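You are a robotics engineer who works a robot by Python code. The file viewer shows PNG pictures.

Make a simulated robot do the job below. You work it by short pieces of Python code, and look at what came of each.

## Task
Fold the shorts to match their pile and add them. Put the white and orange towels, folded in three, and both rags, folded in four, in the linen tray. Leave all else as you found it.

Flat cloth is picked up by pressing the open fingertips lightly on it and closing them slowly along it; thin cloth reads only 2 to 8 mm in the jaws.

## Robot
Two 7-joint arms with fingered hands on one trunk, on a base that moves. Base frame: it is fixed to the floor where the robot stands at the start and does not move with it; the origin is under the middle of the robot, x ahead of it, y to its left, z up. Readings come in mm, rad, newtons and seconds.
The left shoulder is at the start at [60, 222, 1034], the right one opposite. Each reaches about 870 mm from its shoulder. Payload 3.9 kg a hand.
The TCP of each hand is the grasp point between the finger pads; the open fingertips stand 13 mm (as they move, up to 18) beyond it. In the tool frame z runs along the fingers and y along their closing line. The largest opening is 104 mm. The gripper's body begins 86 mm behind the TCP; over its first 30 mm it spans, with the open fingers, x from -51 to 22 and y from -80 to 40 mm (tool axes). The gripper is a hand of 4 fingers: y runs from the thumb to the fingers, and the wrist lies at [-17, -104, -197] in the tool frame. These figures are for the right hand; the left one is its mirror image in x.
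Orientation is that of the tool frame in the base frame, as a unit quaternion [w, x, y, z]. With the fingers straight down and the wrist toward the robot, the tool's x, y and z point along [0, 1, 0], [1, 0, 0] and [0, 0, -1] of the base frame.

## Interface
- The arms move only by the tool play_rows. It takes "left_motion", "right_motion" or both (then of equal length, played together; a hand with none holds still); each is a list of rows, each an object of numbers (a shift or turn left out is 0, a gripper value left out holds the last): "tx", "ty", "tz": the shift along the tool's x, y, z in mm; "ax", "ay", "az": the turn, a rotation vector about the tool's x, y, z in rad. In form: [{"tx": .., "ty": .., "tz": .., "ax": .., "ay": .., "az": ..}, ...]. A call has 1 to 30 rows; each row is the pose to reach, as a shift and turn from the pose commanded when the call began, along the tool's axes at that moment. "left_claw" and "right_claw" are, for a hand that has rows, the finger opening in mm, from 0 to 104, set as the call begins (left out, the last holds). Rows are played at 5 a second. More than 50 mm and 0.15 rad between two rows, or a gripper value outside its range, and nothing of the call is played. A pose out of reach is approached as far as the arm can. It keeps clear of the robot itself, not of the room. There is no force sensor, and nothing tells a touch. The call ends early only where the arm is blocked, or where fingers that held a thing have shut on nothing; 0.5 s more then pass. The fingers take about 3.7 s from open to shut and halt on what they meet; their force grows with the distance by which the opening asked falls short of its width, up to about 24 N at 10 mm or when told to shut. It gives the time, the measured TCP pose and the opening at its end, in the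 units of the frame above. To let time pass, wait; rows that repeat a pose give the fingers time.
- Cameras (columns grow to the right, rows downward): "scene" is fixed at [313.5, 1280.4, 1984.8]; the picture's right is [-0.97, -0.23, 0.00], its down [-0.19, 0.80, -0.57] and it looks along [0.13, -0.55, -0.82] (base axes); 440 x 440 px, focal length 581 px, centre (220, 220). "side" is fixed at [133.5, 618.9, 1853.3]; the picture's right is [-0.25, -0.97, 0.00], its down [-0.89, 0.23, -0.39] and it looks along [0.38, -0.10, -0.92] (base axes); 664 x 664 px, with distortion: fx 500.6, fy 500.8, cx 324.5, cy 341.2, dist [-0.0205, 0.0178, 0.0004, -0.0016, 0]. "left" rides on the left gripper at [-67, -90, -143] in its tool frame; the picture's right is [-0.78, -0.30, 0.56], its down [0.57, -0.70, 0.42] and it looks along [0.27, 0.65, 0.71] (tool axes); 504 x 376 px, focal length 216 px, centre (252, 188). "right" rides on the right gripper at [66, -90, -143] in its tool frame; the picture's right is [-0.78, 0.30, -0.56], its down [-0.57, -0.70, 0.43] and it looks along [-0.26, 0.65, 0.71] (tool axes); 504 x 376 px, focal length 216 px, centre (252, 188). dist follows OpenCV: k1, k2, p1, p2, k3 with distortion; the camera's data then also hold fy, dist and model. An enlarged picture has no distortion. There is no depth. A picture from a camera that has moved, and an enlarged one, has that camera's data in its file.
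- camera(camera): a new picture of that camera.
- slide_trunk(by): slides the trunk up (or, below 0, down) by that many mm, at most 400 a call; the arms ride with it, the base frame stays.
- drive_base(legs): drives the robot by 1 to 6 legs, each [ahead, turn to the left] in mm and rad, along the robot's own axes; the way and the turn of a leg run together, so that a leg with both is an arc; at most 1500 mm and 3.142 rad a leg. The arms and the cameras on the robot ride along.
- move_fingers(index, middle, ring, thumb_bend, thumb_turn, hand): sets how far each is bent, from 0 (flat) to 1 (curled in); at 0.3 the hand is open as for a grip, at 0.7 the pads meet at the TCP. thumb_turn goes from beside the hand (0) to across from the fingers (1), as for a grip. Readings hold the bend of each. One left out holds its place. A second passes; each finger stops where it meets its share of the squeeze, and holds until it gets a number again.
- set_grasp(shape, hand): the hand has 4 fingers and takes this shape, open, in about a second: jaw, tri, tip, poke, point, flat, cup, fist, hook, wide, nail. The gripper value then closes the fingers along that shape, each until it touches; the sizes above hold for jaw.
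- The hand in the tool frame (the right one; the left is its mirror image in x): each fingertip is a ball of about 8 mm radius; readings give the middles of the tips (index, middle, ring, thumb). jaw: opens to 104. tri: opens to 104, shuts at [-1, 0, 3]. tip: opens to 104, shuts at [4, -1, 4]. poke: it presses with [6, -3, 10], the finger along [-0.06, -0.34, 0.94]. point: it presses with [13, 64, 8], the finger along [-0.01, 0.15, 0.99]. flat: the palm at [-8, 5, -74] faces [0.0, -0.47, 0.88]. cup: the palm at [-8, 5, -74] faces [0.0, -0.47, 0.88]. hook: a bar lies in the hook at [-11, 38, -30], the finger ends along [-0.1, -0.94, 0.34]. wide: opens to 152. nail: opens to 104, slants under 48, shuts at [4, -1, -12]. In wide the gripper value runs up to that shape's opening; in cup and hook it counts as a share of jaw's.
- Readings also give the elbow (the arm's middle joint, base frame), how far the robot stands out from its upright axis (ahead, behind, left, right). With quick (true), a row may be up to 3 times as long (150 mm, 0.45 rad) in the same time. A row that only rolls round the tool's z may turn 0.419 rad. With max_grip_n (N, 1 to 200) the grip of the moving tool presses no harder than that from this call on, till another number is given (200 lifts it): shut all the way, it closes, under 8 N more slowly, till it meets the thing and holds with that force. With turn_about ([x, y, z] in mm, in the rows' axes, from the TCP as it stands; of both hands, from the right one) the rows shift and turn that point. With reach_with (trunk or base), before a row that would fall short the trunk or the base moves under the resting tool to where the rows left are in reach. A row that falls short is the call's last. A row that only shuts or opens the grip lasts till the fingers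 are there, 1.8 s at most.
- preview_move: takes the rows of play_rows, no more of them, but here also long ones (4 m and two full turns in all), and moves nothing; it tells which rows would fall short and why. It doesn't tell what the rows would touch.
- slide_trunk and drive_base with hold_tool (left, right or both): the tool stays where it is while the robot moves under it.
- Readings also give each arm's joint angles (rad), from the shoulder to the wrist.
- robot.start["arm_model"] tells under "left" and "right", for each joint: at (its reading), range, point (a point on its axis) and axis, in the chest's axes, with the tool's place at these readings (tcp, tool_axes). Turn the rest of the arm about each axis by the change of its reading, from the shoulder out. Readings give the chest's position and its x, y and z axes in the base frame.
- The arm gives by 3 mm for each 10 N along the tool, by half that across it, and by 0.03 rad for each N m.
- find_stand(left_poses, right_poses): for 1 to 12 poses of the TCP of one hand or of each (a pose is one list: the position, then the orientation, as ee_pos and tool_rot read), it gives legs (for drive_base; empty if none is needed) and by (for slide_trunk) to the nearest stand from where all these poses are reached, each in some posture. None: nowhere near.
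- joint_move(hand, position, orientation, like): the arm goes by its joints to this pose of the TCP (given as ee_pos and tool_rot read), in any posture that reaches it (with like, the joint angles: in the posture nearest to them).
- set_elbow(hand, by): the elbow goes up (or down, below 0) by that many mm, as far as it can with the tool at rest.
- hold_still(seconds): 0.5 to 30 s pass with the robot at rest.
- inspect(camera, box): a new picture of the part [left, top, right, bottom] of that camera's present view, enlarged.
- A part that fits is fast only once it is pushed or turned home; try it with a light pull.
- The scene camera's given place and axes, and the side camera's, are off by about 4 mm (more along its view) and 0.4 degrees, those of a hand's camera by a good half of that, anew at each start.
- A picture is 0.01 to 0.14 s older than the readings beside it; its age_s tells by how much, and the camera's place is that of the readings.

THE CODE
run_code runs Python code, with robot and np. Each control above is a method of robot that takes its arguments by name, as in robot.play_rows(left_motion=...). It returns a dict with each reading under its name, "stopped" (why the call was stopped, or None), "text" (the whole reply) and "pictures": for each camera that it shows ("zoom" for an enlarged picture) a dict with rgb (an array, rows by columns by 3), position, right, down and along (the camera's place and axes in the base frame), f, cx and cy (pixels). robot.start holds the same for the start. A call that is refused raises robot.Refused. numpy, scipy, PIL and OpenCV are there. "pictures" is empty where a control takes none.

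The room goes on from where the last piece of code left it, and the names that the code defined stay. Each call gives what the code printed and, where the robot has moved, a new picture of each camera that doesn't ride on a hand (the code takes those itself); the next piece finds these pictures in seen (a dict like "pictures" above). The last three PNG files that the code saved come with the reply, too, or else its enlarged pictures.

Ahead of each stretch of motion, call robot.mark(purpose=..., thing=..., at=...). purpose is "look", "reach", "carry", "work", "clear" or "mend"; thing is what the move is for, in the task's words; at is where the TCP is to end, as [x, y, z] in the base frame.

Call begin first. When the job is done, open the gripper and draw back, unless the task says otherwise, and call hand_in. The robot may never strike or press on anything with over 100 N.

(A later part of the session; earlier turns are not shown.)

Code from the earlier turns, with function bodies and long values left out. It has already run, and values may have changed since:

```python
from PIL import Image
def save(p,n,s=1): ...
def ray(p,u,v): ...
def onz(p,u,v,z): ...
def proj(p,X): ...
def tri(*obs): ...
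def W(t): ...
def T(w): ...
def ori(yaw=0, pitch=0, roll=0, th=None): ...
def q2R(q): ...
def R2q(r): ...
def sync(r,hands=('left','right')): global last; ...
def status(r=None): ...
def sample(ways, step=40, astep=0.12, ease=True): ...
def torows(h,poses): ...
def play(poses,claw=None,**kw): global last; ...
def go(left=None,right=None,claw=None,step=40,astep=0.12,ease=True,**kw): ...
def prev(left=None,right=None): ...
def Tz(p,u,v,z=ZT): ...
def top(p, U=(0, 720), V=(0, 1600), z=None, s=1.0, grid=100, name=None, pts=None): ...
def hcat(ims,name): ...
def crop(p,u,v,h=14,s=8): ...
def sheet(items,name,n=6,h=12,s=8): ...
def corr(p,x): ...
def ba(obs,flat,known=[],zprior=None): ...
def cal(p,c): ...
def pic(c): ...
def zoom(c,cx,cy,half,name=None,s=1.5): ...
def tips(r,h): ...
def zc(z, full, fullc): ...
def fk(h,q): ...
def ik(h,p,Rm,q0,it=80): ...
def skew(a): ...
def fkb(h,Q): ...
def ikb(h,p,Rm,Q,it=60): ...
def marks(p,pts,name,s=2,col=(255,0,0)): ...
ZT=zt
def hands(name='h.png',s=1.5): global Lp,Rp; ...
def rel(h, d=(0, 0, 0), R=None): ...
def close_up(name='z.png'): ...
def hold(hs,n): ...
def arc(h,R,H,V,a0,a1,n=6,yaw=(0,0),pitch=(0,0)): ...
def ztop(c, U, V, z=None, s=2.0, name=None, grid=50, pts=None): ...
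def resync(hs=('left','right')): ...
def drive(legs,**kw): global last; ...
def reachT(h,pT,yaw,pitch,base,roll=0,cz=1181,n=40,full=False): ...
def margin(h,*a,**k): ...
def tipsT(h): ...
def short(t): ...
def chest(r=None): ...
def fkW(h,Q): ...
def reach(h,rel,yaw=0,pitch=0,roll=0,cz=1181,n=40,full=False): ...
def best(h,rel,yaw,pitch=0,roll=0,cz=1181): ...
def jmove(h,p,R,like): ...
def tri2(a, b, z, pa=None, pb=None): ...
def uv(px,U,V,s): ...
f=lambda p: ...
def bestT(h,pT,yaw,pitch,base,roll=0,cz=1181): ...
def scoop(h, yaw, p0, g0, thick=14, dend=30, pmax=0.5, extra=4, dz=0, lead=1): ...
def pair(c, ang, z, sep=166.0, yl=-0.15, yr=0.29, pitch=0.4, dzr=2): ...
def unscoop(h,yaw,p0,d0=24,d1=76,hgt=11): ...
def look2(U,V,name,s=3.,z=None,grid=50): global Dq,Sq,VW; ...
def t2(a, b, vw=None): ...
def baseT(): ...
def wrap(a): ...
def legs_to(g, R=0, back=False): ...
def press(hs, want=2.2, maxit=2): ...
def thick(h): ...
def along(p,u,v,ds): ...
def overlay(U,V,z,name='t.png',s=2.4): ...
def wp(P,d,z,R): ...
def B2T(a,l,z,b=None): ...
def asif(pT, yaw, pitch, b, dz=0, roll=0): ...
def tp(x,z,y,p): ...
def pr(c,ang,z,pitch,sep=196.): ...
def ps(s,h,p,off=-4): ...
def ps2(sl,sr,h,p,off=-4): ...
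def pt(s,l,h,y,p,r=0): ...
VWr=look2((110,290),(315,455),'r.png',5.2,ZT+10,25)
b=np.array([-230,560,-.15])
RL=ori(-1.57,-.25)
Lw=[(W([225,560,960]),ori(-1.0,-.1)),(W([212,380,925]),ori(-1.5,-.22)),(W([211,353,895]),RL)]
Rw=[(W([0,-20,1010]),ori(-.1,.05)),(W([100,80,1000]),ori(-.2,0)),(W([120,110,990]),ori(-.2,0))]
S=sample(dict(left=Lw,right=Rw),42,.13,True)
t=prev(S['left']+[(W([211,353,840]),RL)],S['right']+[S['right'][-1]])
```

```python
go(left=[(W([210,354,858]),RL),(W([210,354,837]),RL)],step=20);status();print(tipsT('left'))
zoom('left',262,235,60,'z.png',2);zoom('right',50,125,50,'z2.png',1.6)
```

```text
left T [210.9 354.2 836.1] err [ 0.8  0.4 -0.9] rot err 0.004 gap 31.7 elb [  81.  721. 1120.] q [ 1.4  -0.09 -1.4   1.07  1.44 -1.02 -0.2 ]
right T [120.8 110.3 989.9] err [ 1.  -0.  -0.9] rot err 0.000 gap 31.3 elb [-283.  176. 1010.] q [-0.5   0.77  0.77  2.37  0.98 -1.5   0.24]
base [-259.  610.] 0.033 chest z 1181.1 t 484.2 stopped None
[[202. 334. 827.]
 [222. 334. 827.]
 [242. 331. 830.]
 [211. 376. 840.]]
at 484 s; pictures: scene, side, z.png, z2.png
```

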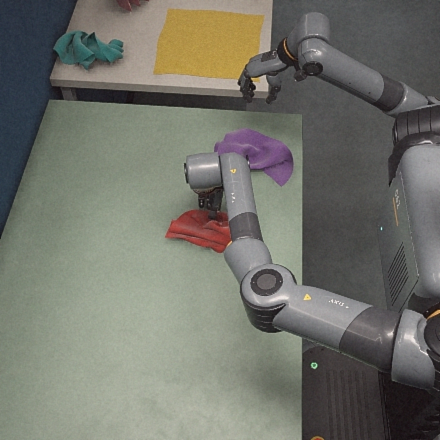

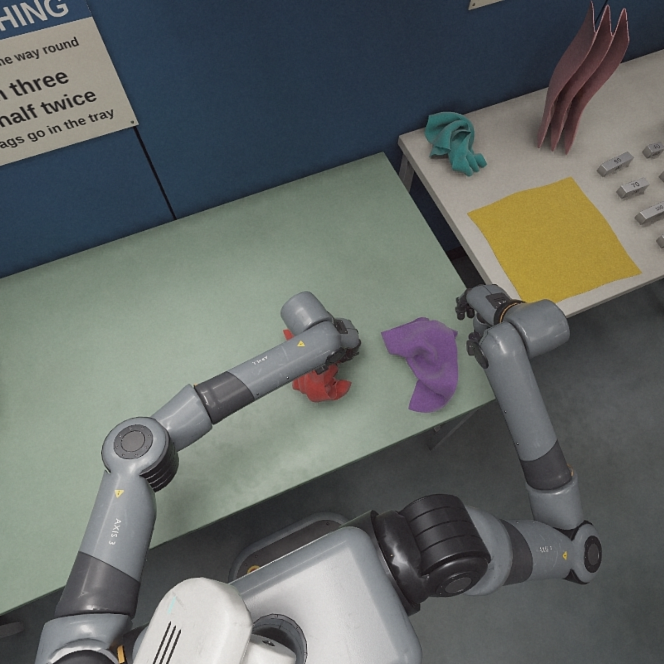

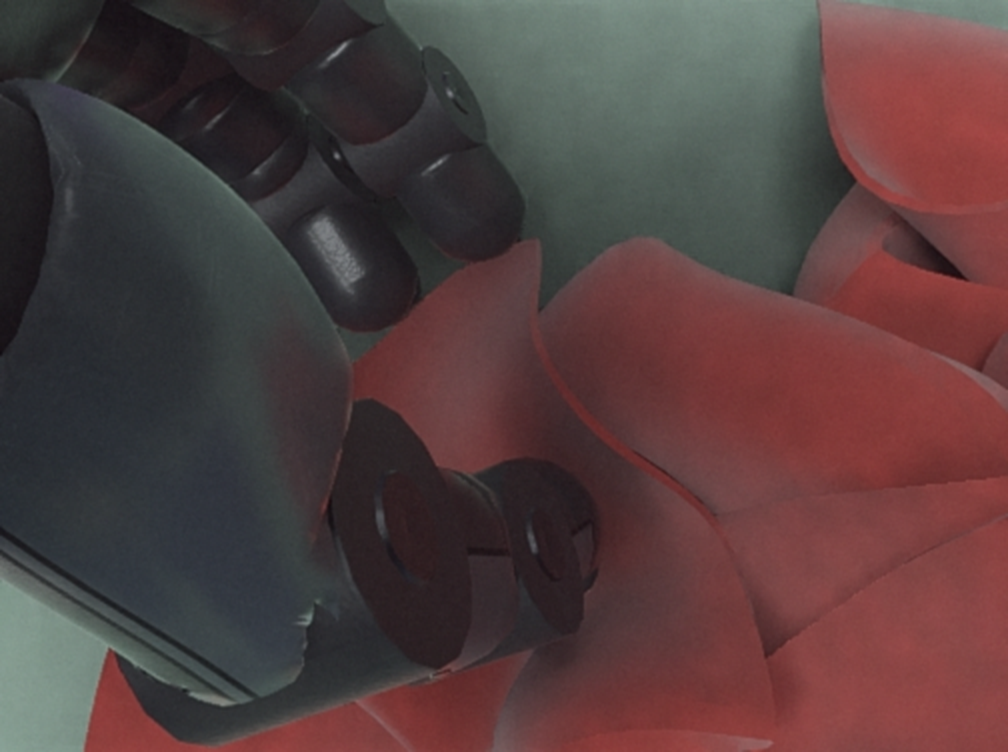

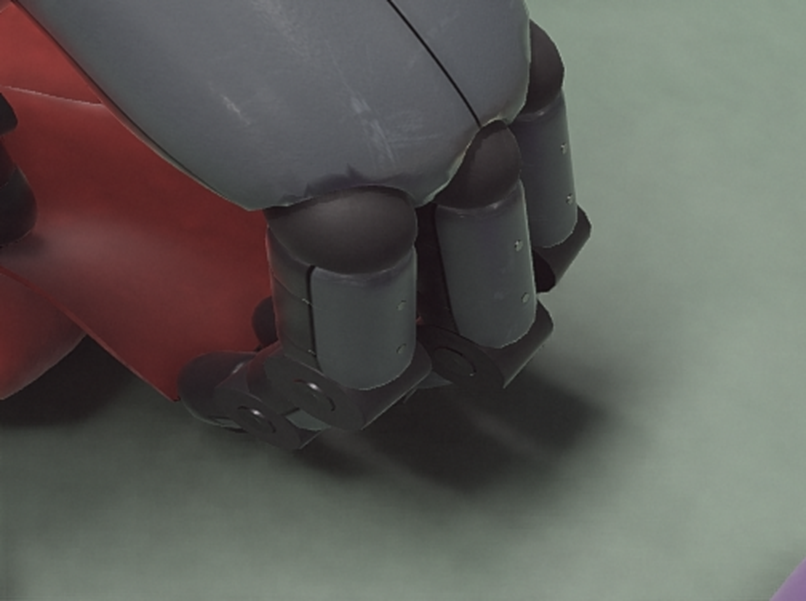

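```python
press(('left',),want=1.8,maxit=3)
play({'left':[rel('left',(0,0,-min(3.2,.6*i))) for i in range(1,10)]},dict(left=0));status();print(thick('left'),tipsT('left'))
zoom('left',262,235,60,'z.png',2);zoom('right',50,125,50,'z2.png',1.6)
```

```text
give {'left': np.float64(1.4)} z {'left': 835.1}
left T [210.  353.7 831.7] err [ 0.  -0.3  1.2] rot err 0.007 gap 0.0 elb [  85.  716. 1143.] q [ 1.5  -0.08 -1.52  1.09  1.58 -0.91 -0.18]
right T [120.  110.3 989.8] err [ 0.2 -0.1 -1. ] rot err 0.002 gap 31.3 elb [-283.  175. 1009.] q [-0.5   0.77  0.78  2.37  0.99 -1.5   0.24]
base [-259.  610.] 0.033 chest z 1179.9 t 488.6 stopped None
[-1.5 -2.9] [[203. 352. 828.]
 [220. 357. 830.]
 [238. 353. 832.]
 [211. 362. 831.]]
at 489 s; pictures: scene, side, z.png, z2.png
```

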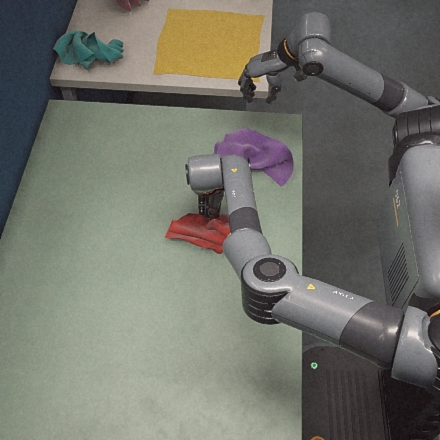

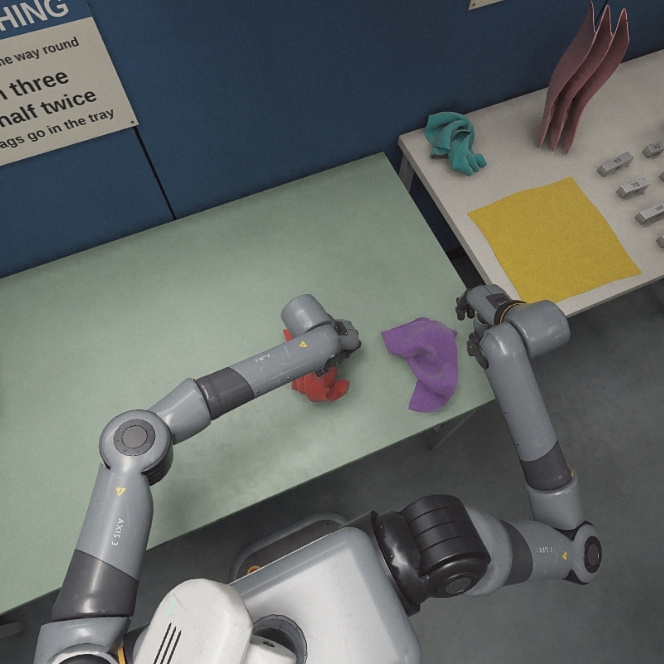

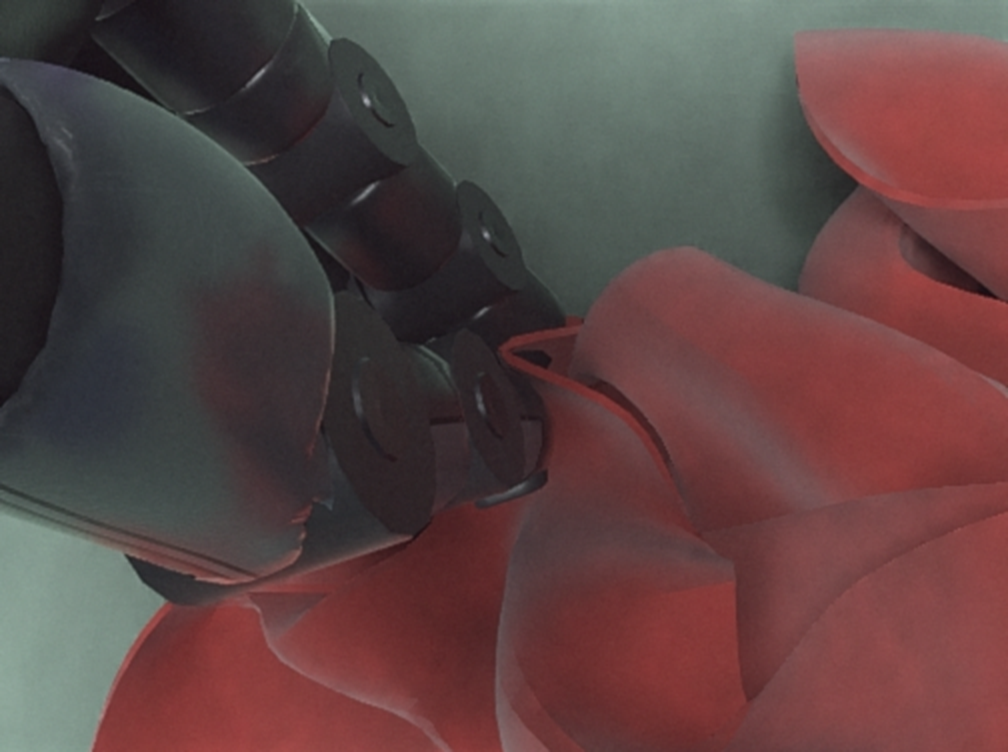

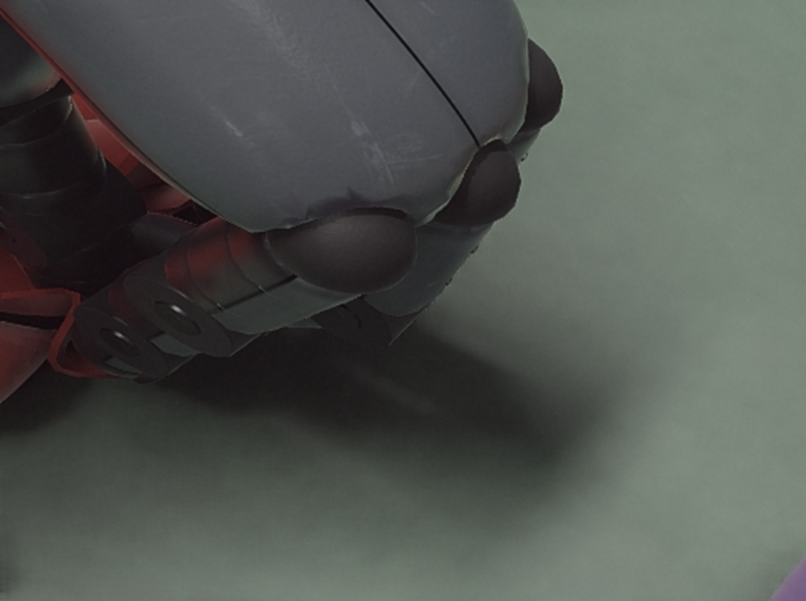

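```python
robot.mark(purpose='work',thing='red rag',at=[float(a) for a in W([230,530,935])])
go(left=[(W([210,355,852]),RL),(W([214,385,920]),ori(-1.5,-.1))],step=20);status();print(thick('left'))
hands();zoom('left',272,255,70,'z.png',2);zoom('side',325,370,45,'z2.png',1.3)
```

```text
left T [214.4 385.4 919.7] err [ 0.3  0.4 -0.3] rot err 0.005 gap 0.0 elb [ 112.  801. 1184.] q [ 1.53  0.25 -1.44  1.5   1.52 -0.86  0.01]
right T [120.2 110.1 989.6] err [ 0.5 -0.3 -1.2] rot err 0.002 gap 31.3 elb [-284.  178. 1011.] q [-0.5   0.76  0.77  2.37  0.98 -1.49  0.24]
base [-259.  610.] 0.033 chest z 1183.7 t 490.5 stopped None
[-1.5 -2.9]
at 491 s; pictures: scene, side, h.png, z.png, z2.png
```

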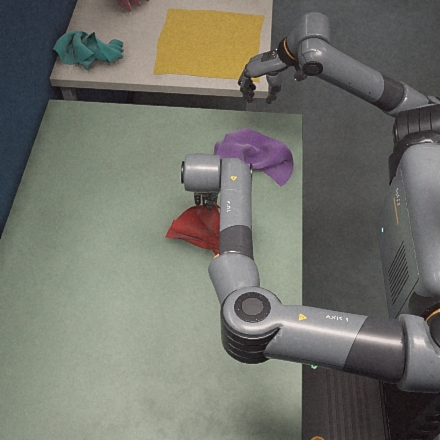

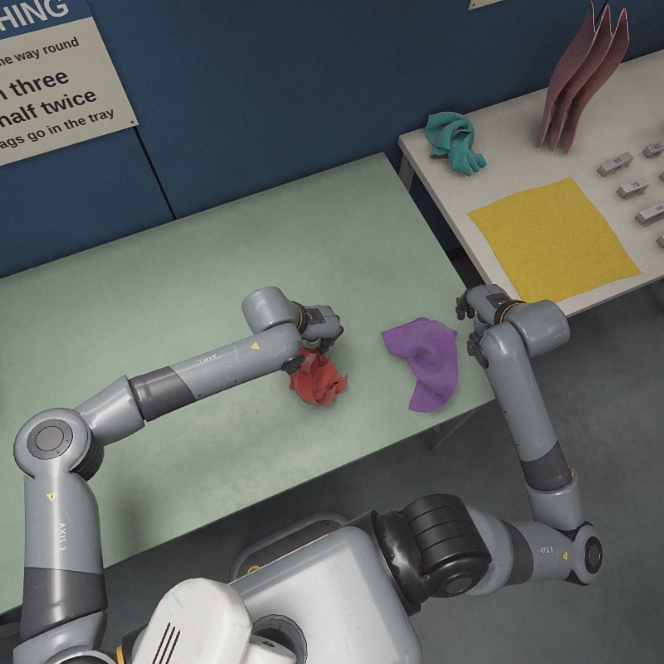

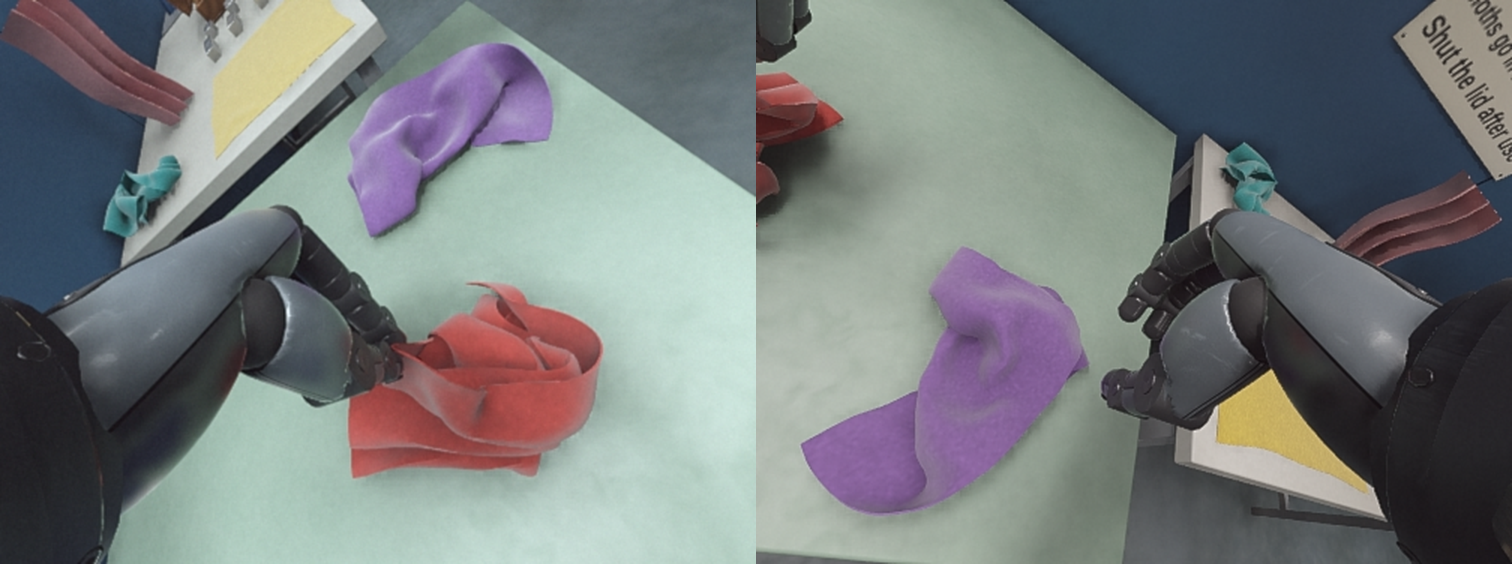

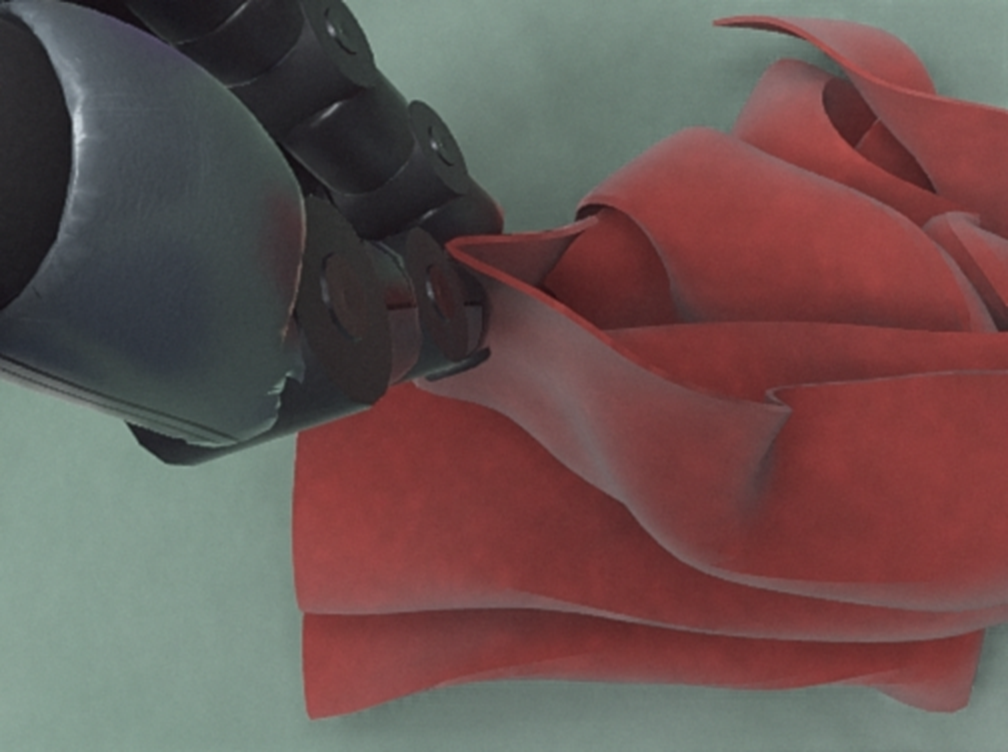

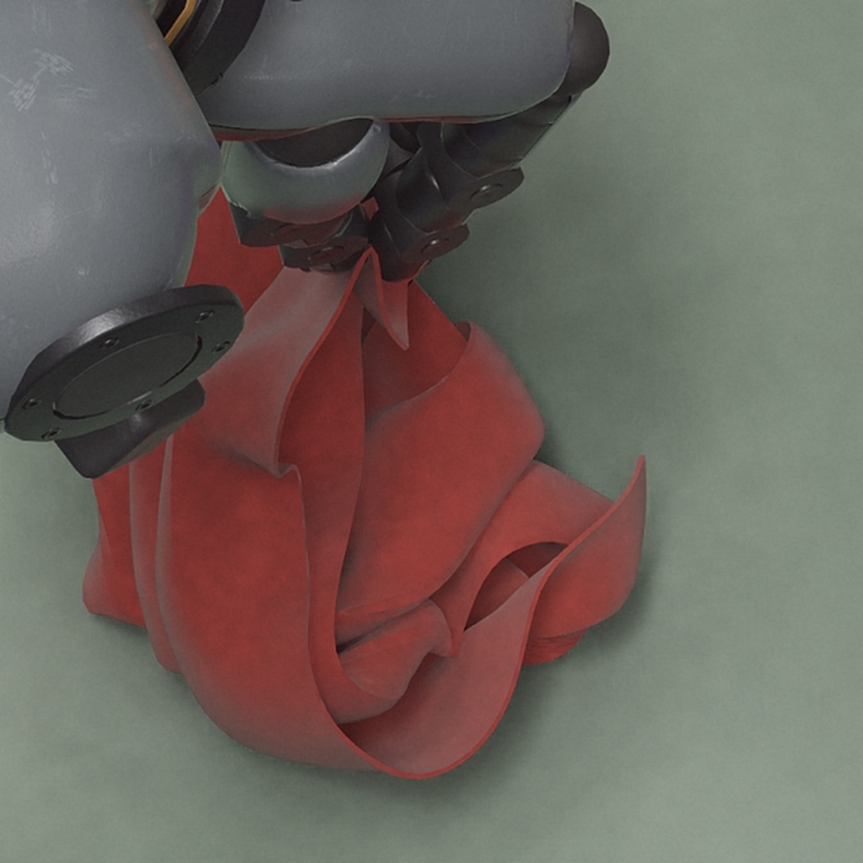

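```python
go(left=[(W([228,440,935]),ori(-1.3,-.05)),(W([240,490,930]),ori(-1.1,0))],step=22);status();print(thick('left'))
hands();zoom('left',310,235,90,'z.png',2);VWr=look2((100,340),(310,560),'l.png',3,ZT+20,25)
```

```text
left T [239.9 490.9 929.1] err [-0.2  0.8 -0.9] rot err 0.004 gap 0.0 elb [  99.  922. 1188.] q [ 1.44  0.66 -1.5   1.92  1.12 -0.75  0.6 ]
right T [120.3 110.5 989.7] err [ 0.5  0.1 -1.1] rot err 0.002 gap 31.3 elb [-283.  176. 1009.] q [-0.5   0.77  0.77  2.37  0.98 -1.5   0.24]
base [-259.  610.] 0.033 chest z 1181.2 t 492.4 stopped None
[-1.5 -2.9]
at 493 s; pictures: scene, side, h.png, z.png, l.png
```

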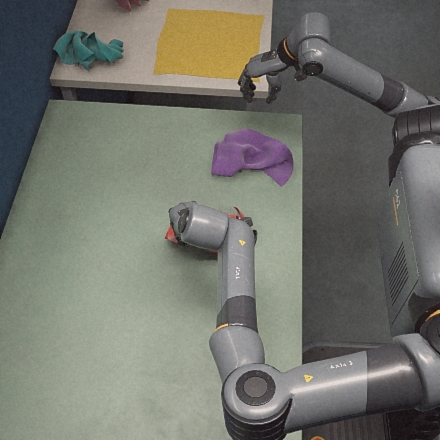

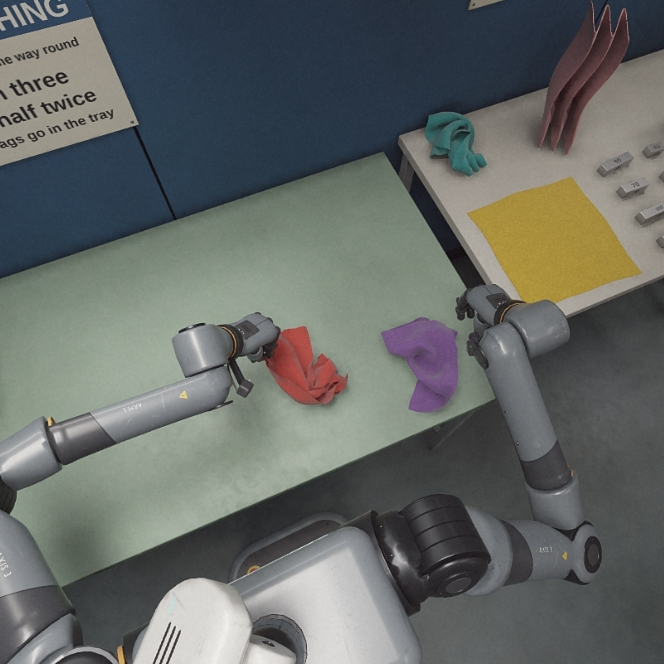

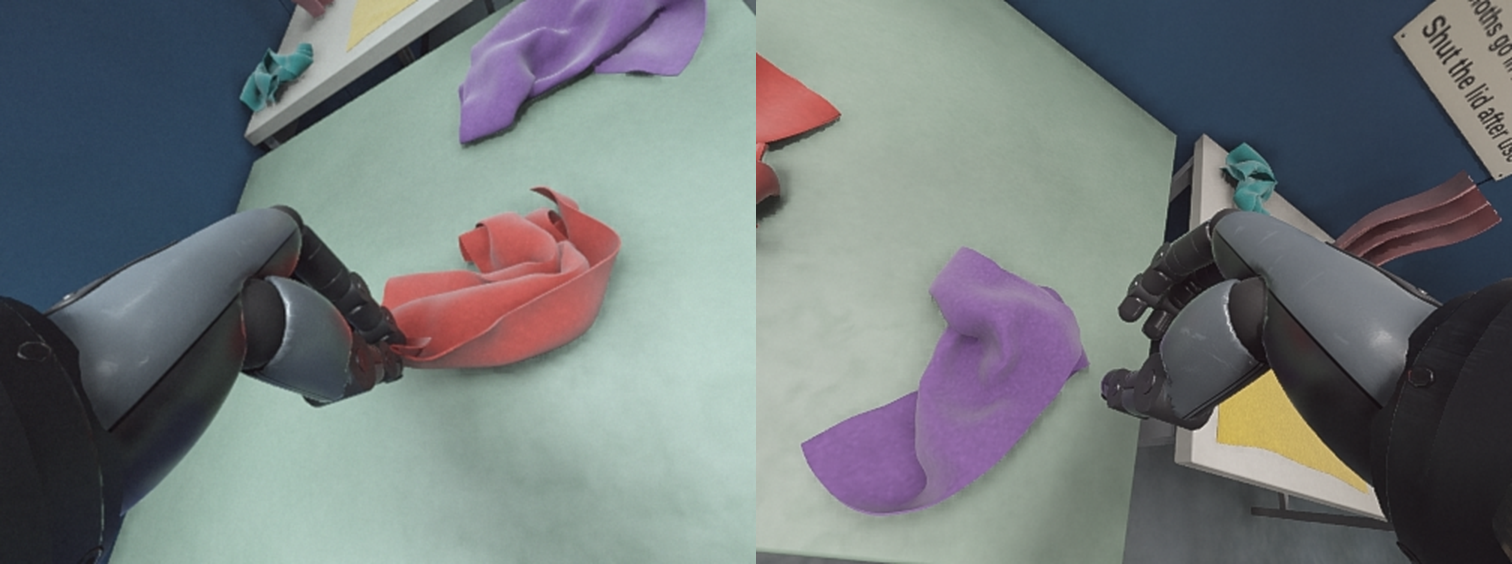

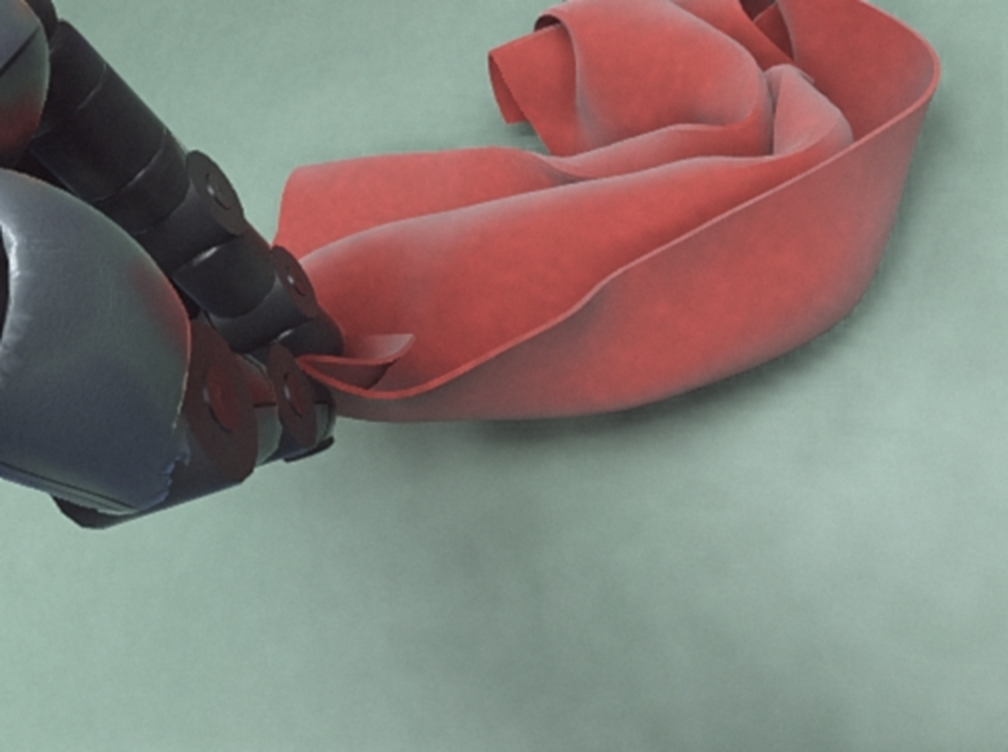

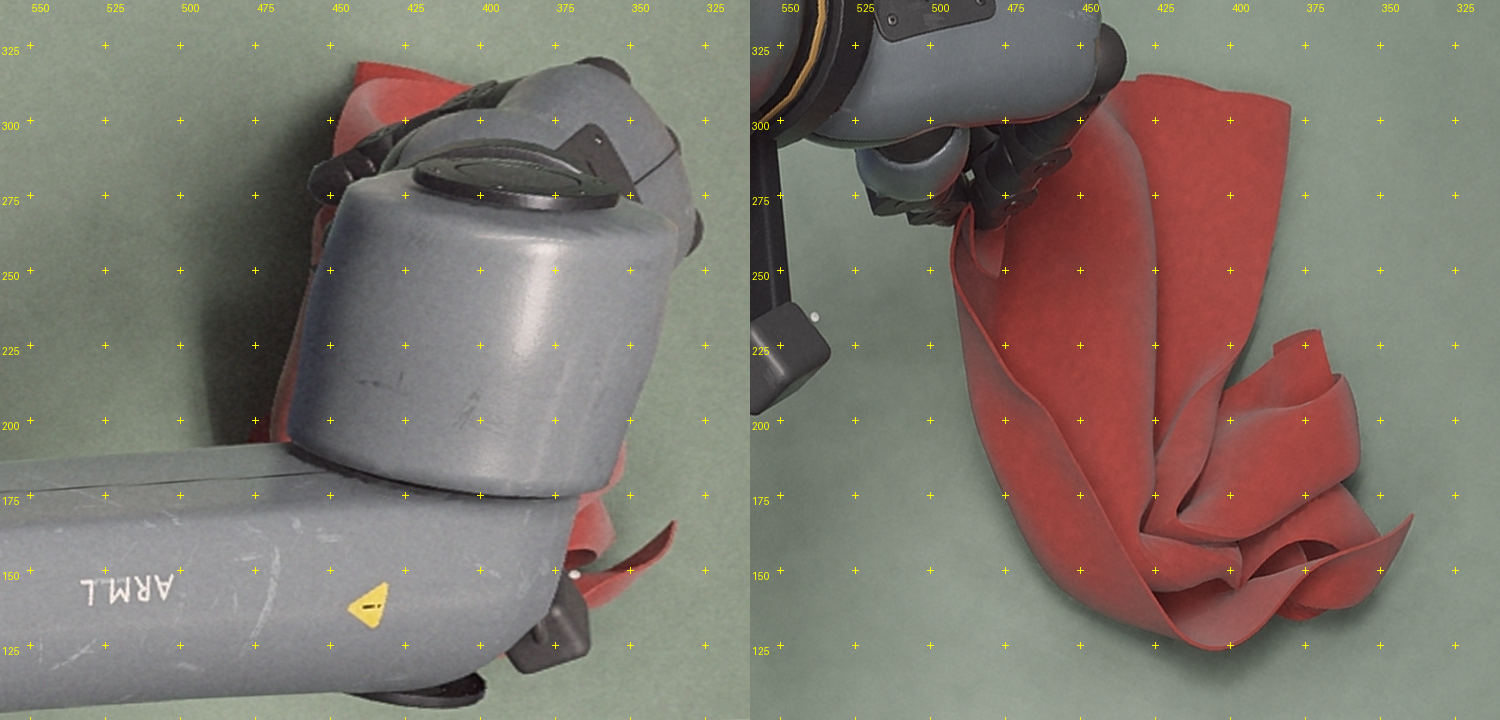

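```python
RR=ori(.45,0)
Rw=[(W([145,300,950]),ori(.3,0)),(W([155,350,900]),RR)]
t=prev(right=Rw+[(W([155,350,840]),RR)]);print(short(t))
if t.startswith('every'):
    robot.mark(purpose='reach',thing='red rag',at=[float(a) for a in W([155,350,843])])
    go(right=Rw,step=38);status();resync(['right'])
    hands();Za=zoom('right',225,265,50);Zb=zoom('left',372,140,32)
    hcat([Image.fromarray(p['rgb']).resize((756,564),Image.LANCZOS) for p in(Za,Zb)],'z.png')
    overlay((100,230),(300,440),845,'t.png',5)
```

```text
right hand would fall short: row 1, 2 (row 1: joint 4, 6 at its end (1 is at the shoulder); short by 62.0 mm and 0.157 rad; another posture of the arm reaches the last pose; with reach_with the robot looks for a place from which t
at 493 s; pictures: scene, side
```

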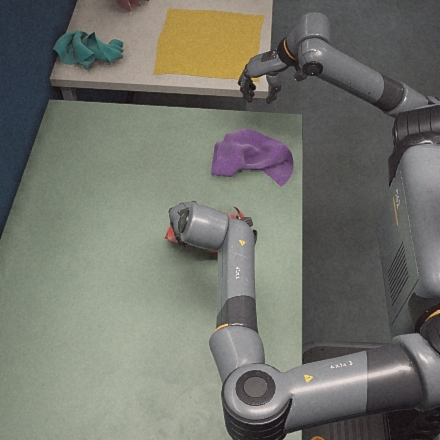

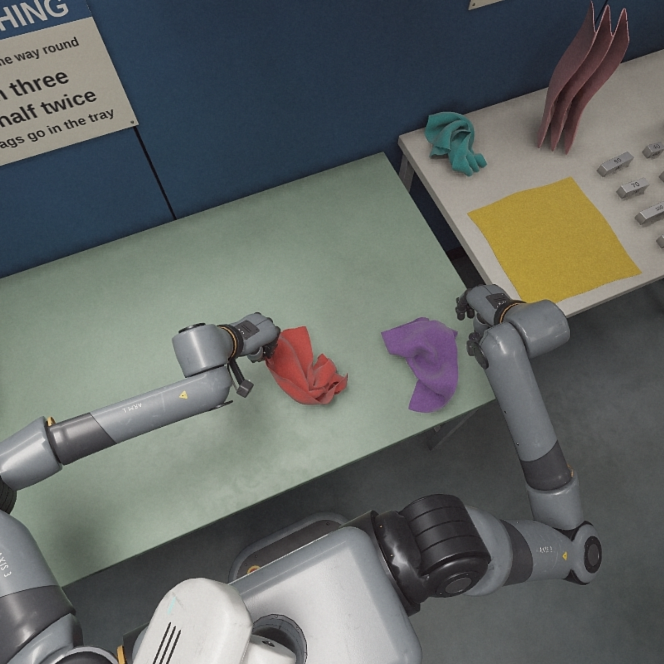

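```python
b=baseT()
for p_ in(0,-.1,-.2):
    for mid in([150,250,905],[200,230,920]):
        RR=ori(.45,p_);Rw=[(W(mid),ori(.3,p_)),(W([155,350,890]),RR),(W([155,350,840]),RR),(W([300,480,1100]),ori(.3,.3))]
        print(p_,mid,short(prev(right=Rw))[:170])
    print(bestT('right',[155,350,895],.45,p_,b),bestT('right',[155,350,840],.45,p_,b))
```

```text
0 [150, 250, 905] every row is in reach
0 [200, 230, 920] every row is in reach
(array([-0.1 ,  2.15, -0.61,  2.46,  0.17, -0.22,  1.53]), array([-146.,  137., 1321.])) (array([-0.46,  1.36, -0.18,  2.44,  0.65, -0.73,  0.53]), array([-221.,  108., 1118.]))
-0.1 [150, 250, 905] every row is in reach
-0.1 [200, 230, 920] every row is in reach
(array([-0.33,  2.27, -0.32,  2.46,  0.49, -0.23,  1.37]), array([-121.,  159., 1346.])) (array([-0.32,  1.43, -0.26,  2.43,  0.76, -0.83,  0.55]), array([-194.,  103., 1130.]))
-0.2 [150, 250, 905] every row is in reach
-0.2 [200, 230, 920] every row is in reach
(array([-0.17,  0.71, -0.01,  2.46,  0.75, -1.63,  0.14]), array([-195.,  201.,  960.])) (array([-0.1 ,  1.55, -0.44,  2.42,  0.87, -0.85,  0.61]), array([-157.,  100., 1161.]))
at 493 s; pictures: scene, side
```

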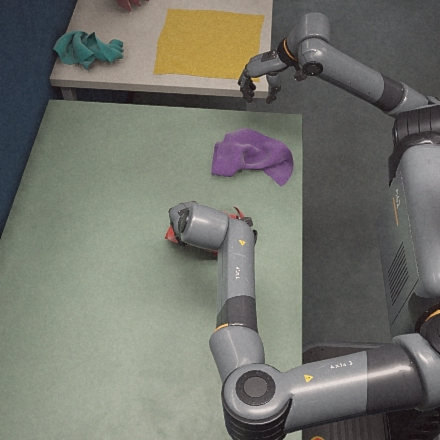

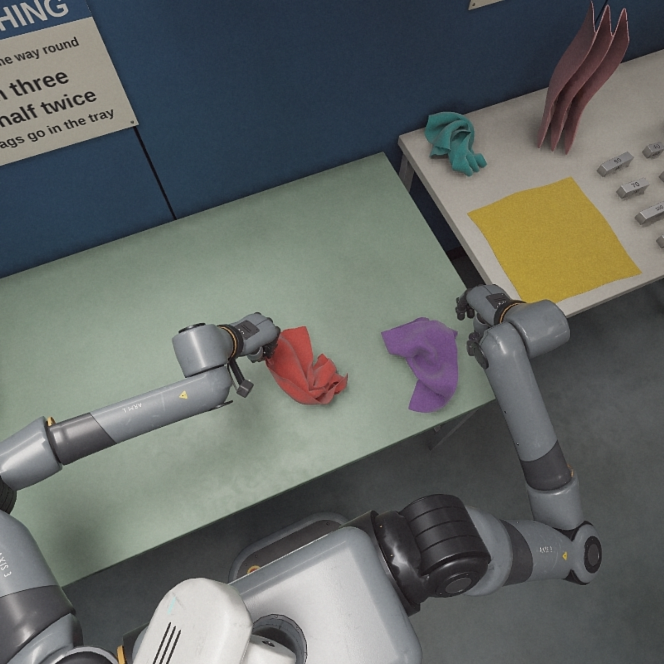

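```python
RR=ori(.45,-.05)
robot.mark(purpose='reach',thing='red rag',at=[float(a) for a in W([155,350,843])])
go(right=[(W([165,245,910]),ori(.3,-.05)),(W([155,350,892]),RR)],step=36);status();resync(['right'])
hands();Za=zoom('right',225,265,50);Zb=zoom('left',372,140,32)
hcat([Image.fromarray(p['rgb']).resize((756,564),Image.LANCZOS) for p in(Za,Zb)],'z.png')
overlay((100,230),(300,440),845,'t.png',5)
```

```text
left T [240.4 490.  929.1] err [ 0.4  0.  -0.9] rot err 0.005 gap 0.0 elb [  99.  922. 1188.] q [ 1.44  0.66 -1.5   1.91  1.12 -0.75  0.59]
right T [156.8 349.6 891.7] err [ 1.8 -0.1 -0.3] rot err 0.008 gap 31.3 elb [-234.  216.  954.] q [-0.3   0.64  0.04  2.51  0.7  -1.46  0.05]
base [-259.  610.] 0.033 chest z 1181.6 t 494.9 stopped None
at 495 s; pictures: scene, side, h.png, z.png, t.png
```

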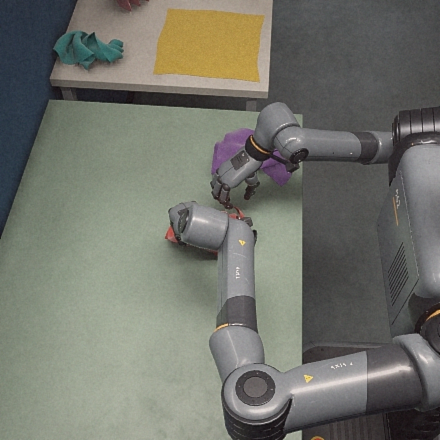

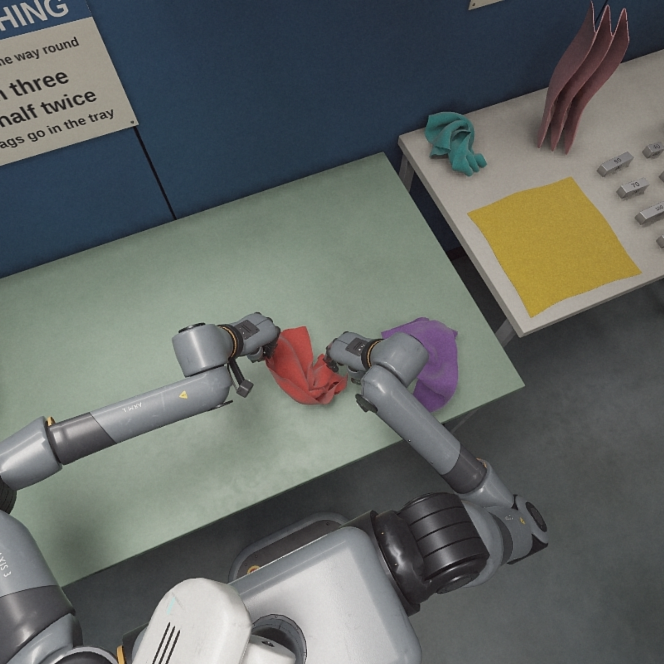

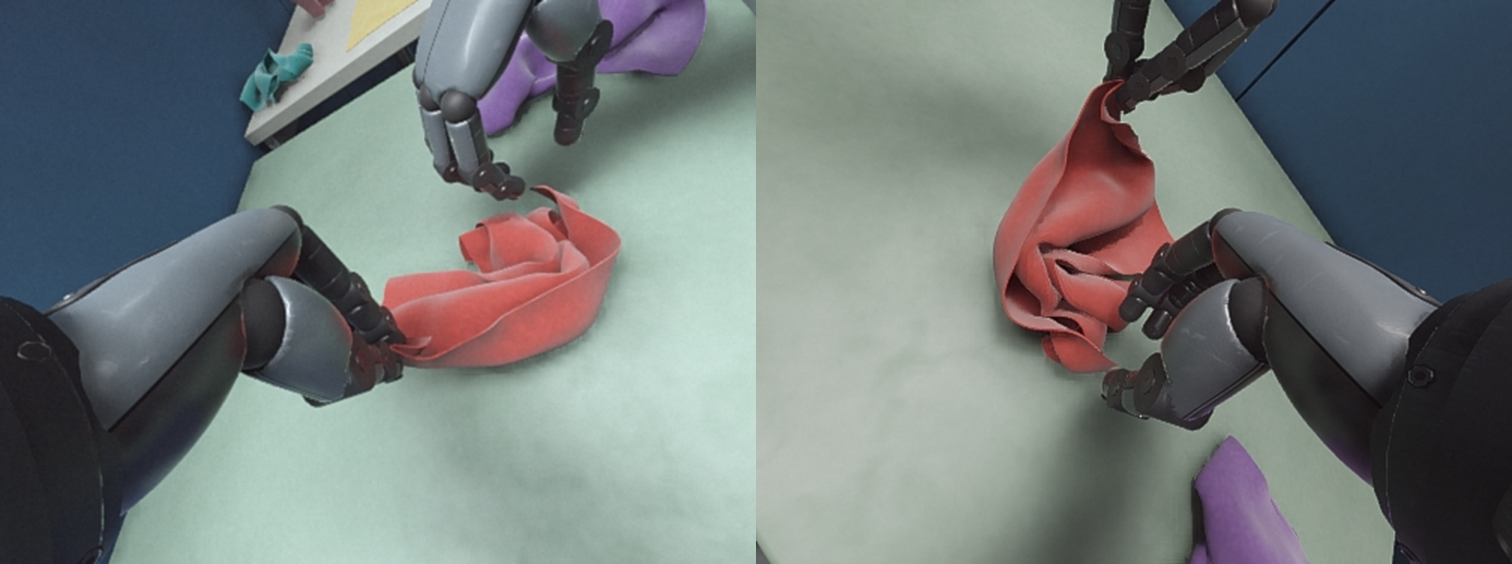

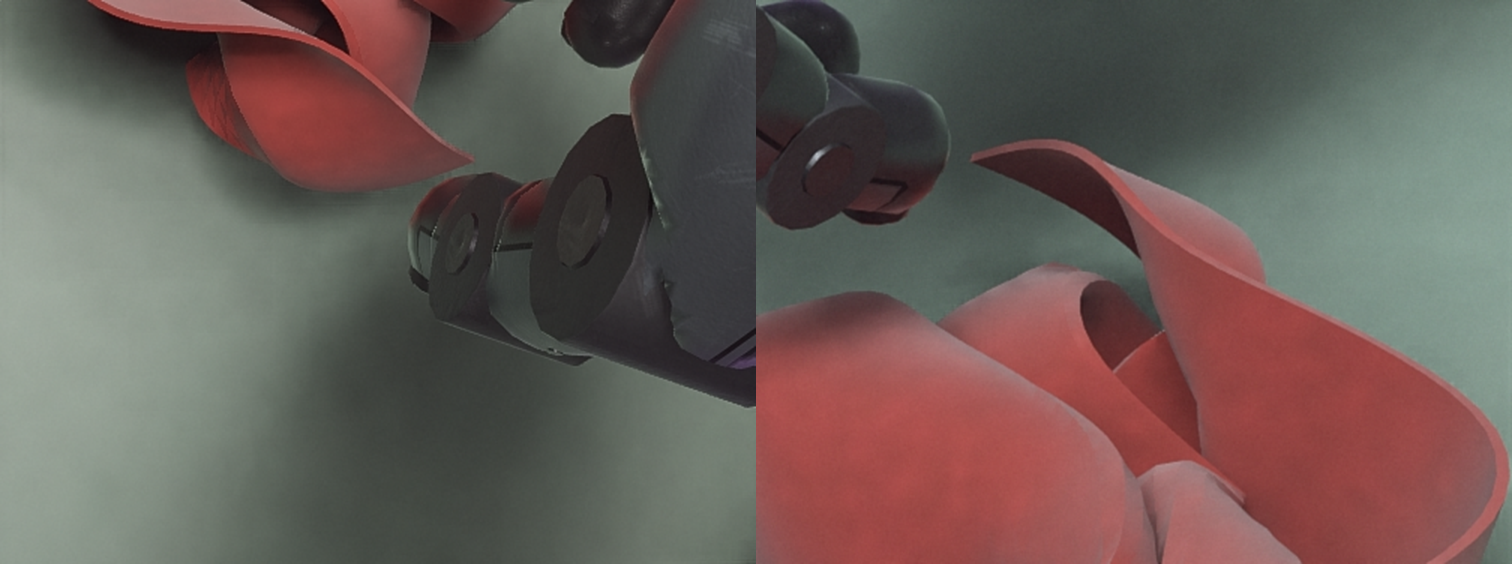

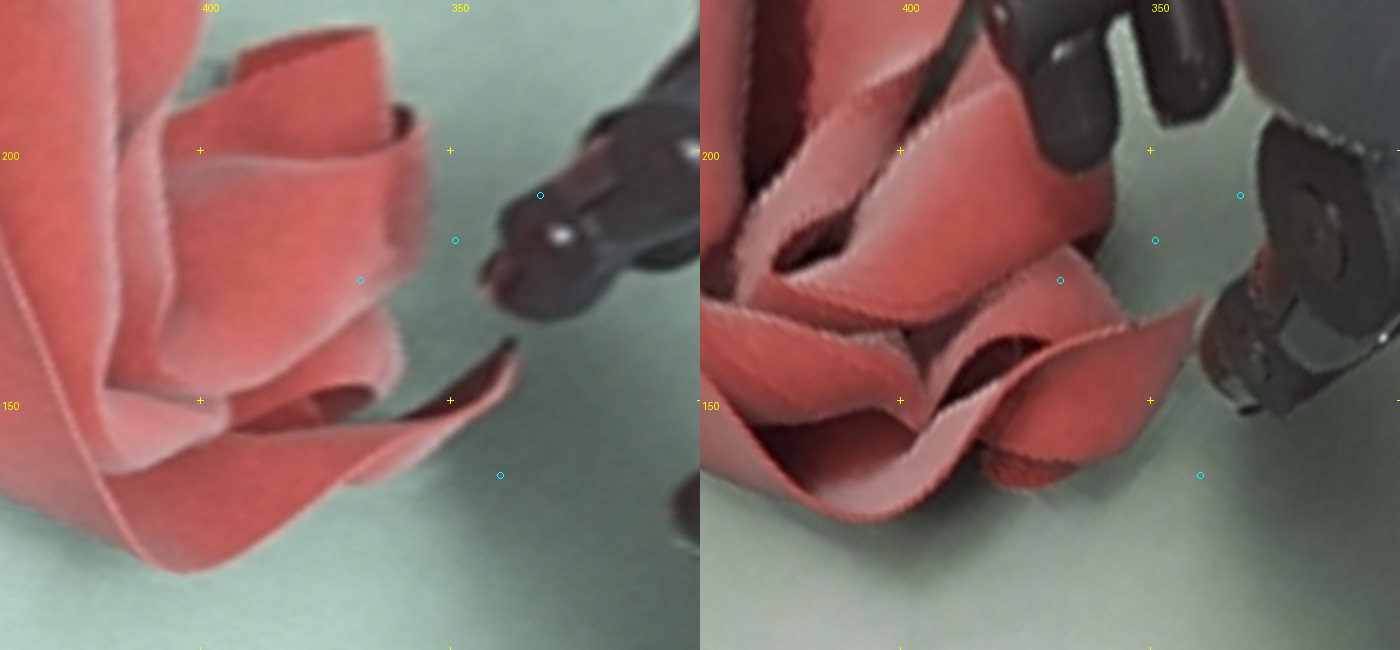

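```python
RR=ori(.5,0,.3)
Rw=[(W([157,351,876]),ori(.5,-.02,.2)),(W([157,354,848]),RR)]
t=prev(right=Rw);print(short(t))
if t.startswith('every'):
    go(right=Rw,claw=dict(right=19),step=12,astep=.08);status();print(tipsT('right'))
    Za=zoom('right',235,245,50);Zb=zoom('left',360,135,36)
    hcat([Image.fromarray(p['rgb']).resize((756,564),Image.LANCZOS) for p in(Za,Zb)],'z.png')
```

```text
every row is in reach
left T [240.3 490.3 929.1] err [ 0.3  0.3 -0.9] rot err 0.005 gap 0.0 elb [  99.  922. 1188.] q [ 1.44  0.66 -1.5   1.91  1.12 -0.75  0.59]
right T [156.5 353.6 846.9] err [-0.5 -0.5 -1.1] rot err 0.008 gap 16.8 elb [-239.  233.  943.] q [-0.31  0.55  0.15  2.31  1.04 -1.4  -0.12]
base [-259.  610.] 0.033 chest z 1181.5 t 497.2 stopped None
[[167. 370. 845.]
 [176. 354. 840.]
 [187. 337. 837.]
 [141. 346. 844.]]
at 498 s; pictures: scene, side, z.png
```

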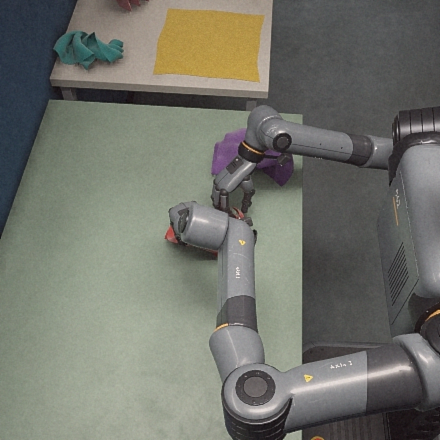

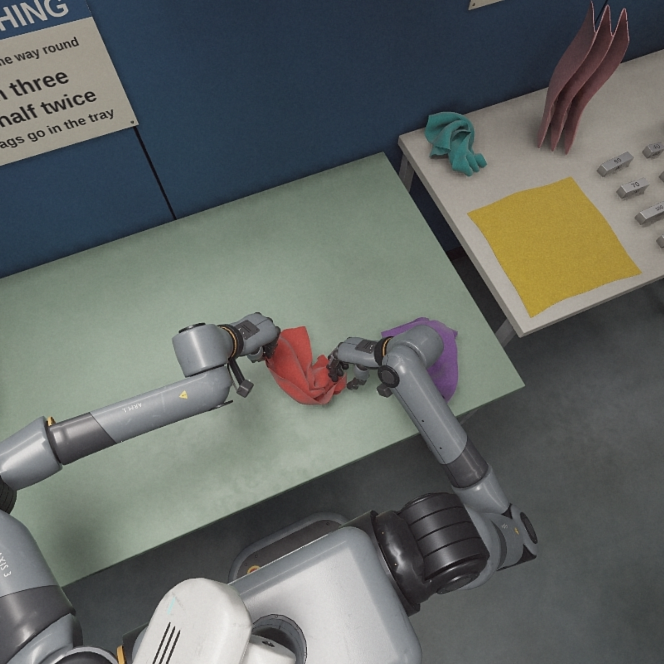

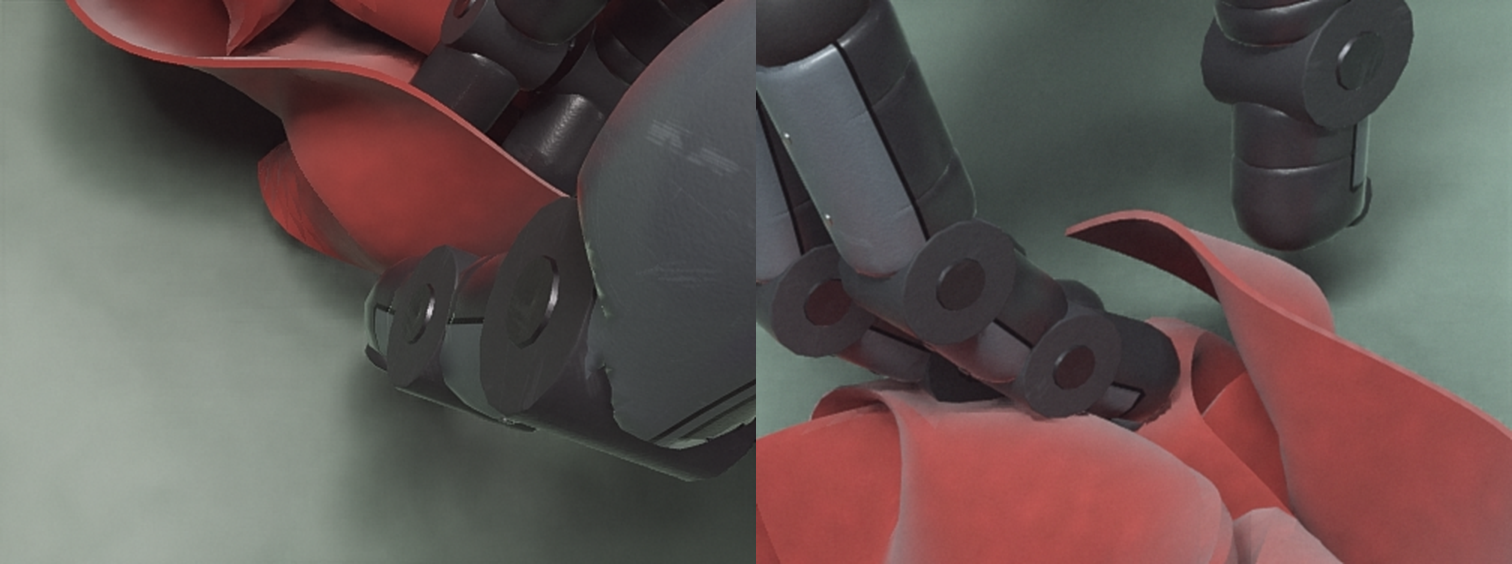

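```python
play({'right':[rel('right',(0,0,1.5))]*6},dict(right=0));print(thick('right'))
Za=zoom('right',235,245,50)
robot.mark(purpose='work',thing='red rag',at=[float(a) for a in W([260,520,1140])])
go(left=[(W([245,510,960]),ori(-.95,0))],right=[(W([178,345,915]),ori(.45,0,.2))],step=20);status();print(thick('left'),thick('right'))
Zb=zoom('right',225,255,70)
hcat([Image.fromarray(p['rgb']).resize((756,564),Image.LANCZOS) for p in(Za,Zb)],'z.png');hands()
```

```text
[-0.5 -1.2]
left T [245.5 511.  958.7] err [ 0.3  1.  -1.3] rot err 0.003 gap 0.0 elb [  92.  940. 1200.] q [ 1.46  0.74 -1.46  1.99  1.06 -0.85  0.77]
right T [177.3 345.1 913.7] err [-0.7 -0.1 -1.3] rot err 0.008 gap 0.0 elb [-206.  213.  951.] q [-0.21  0.63  0.2   2.4   1.02 -1.49  0.04]
base [-259.  610.] 0.033 chest z 1181.5 t 500.7 stopped None
[-1.5 -2.9] [-1.3 -1.5]
at 501 s; pictures: scene, side, z.png, h.png
```

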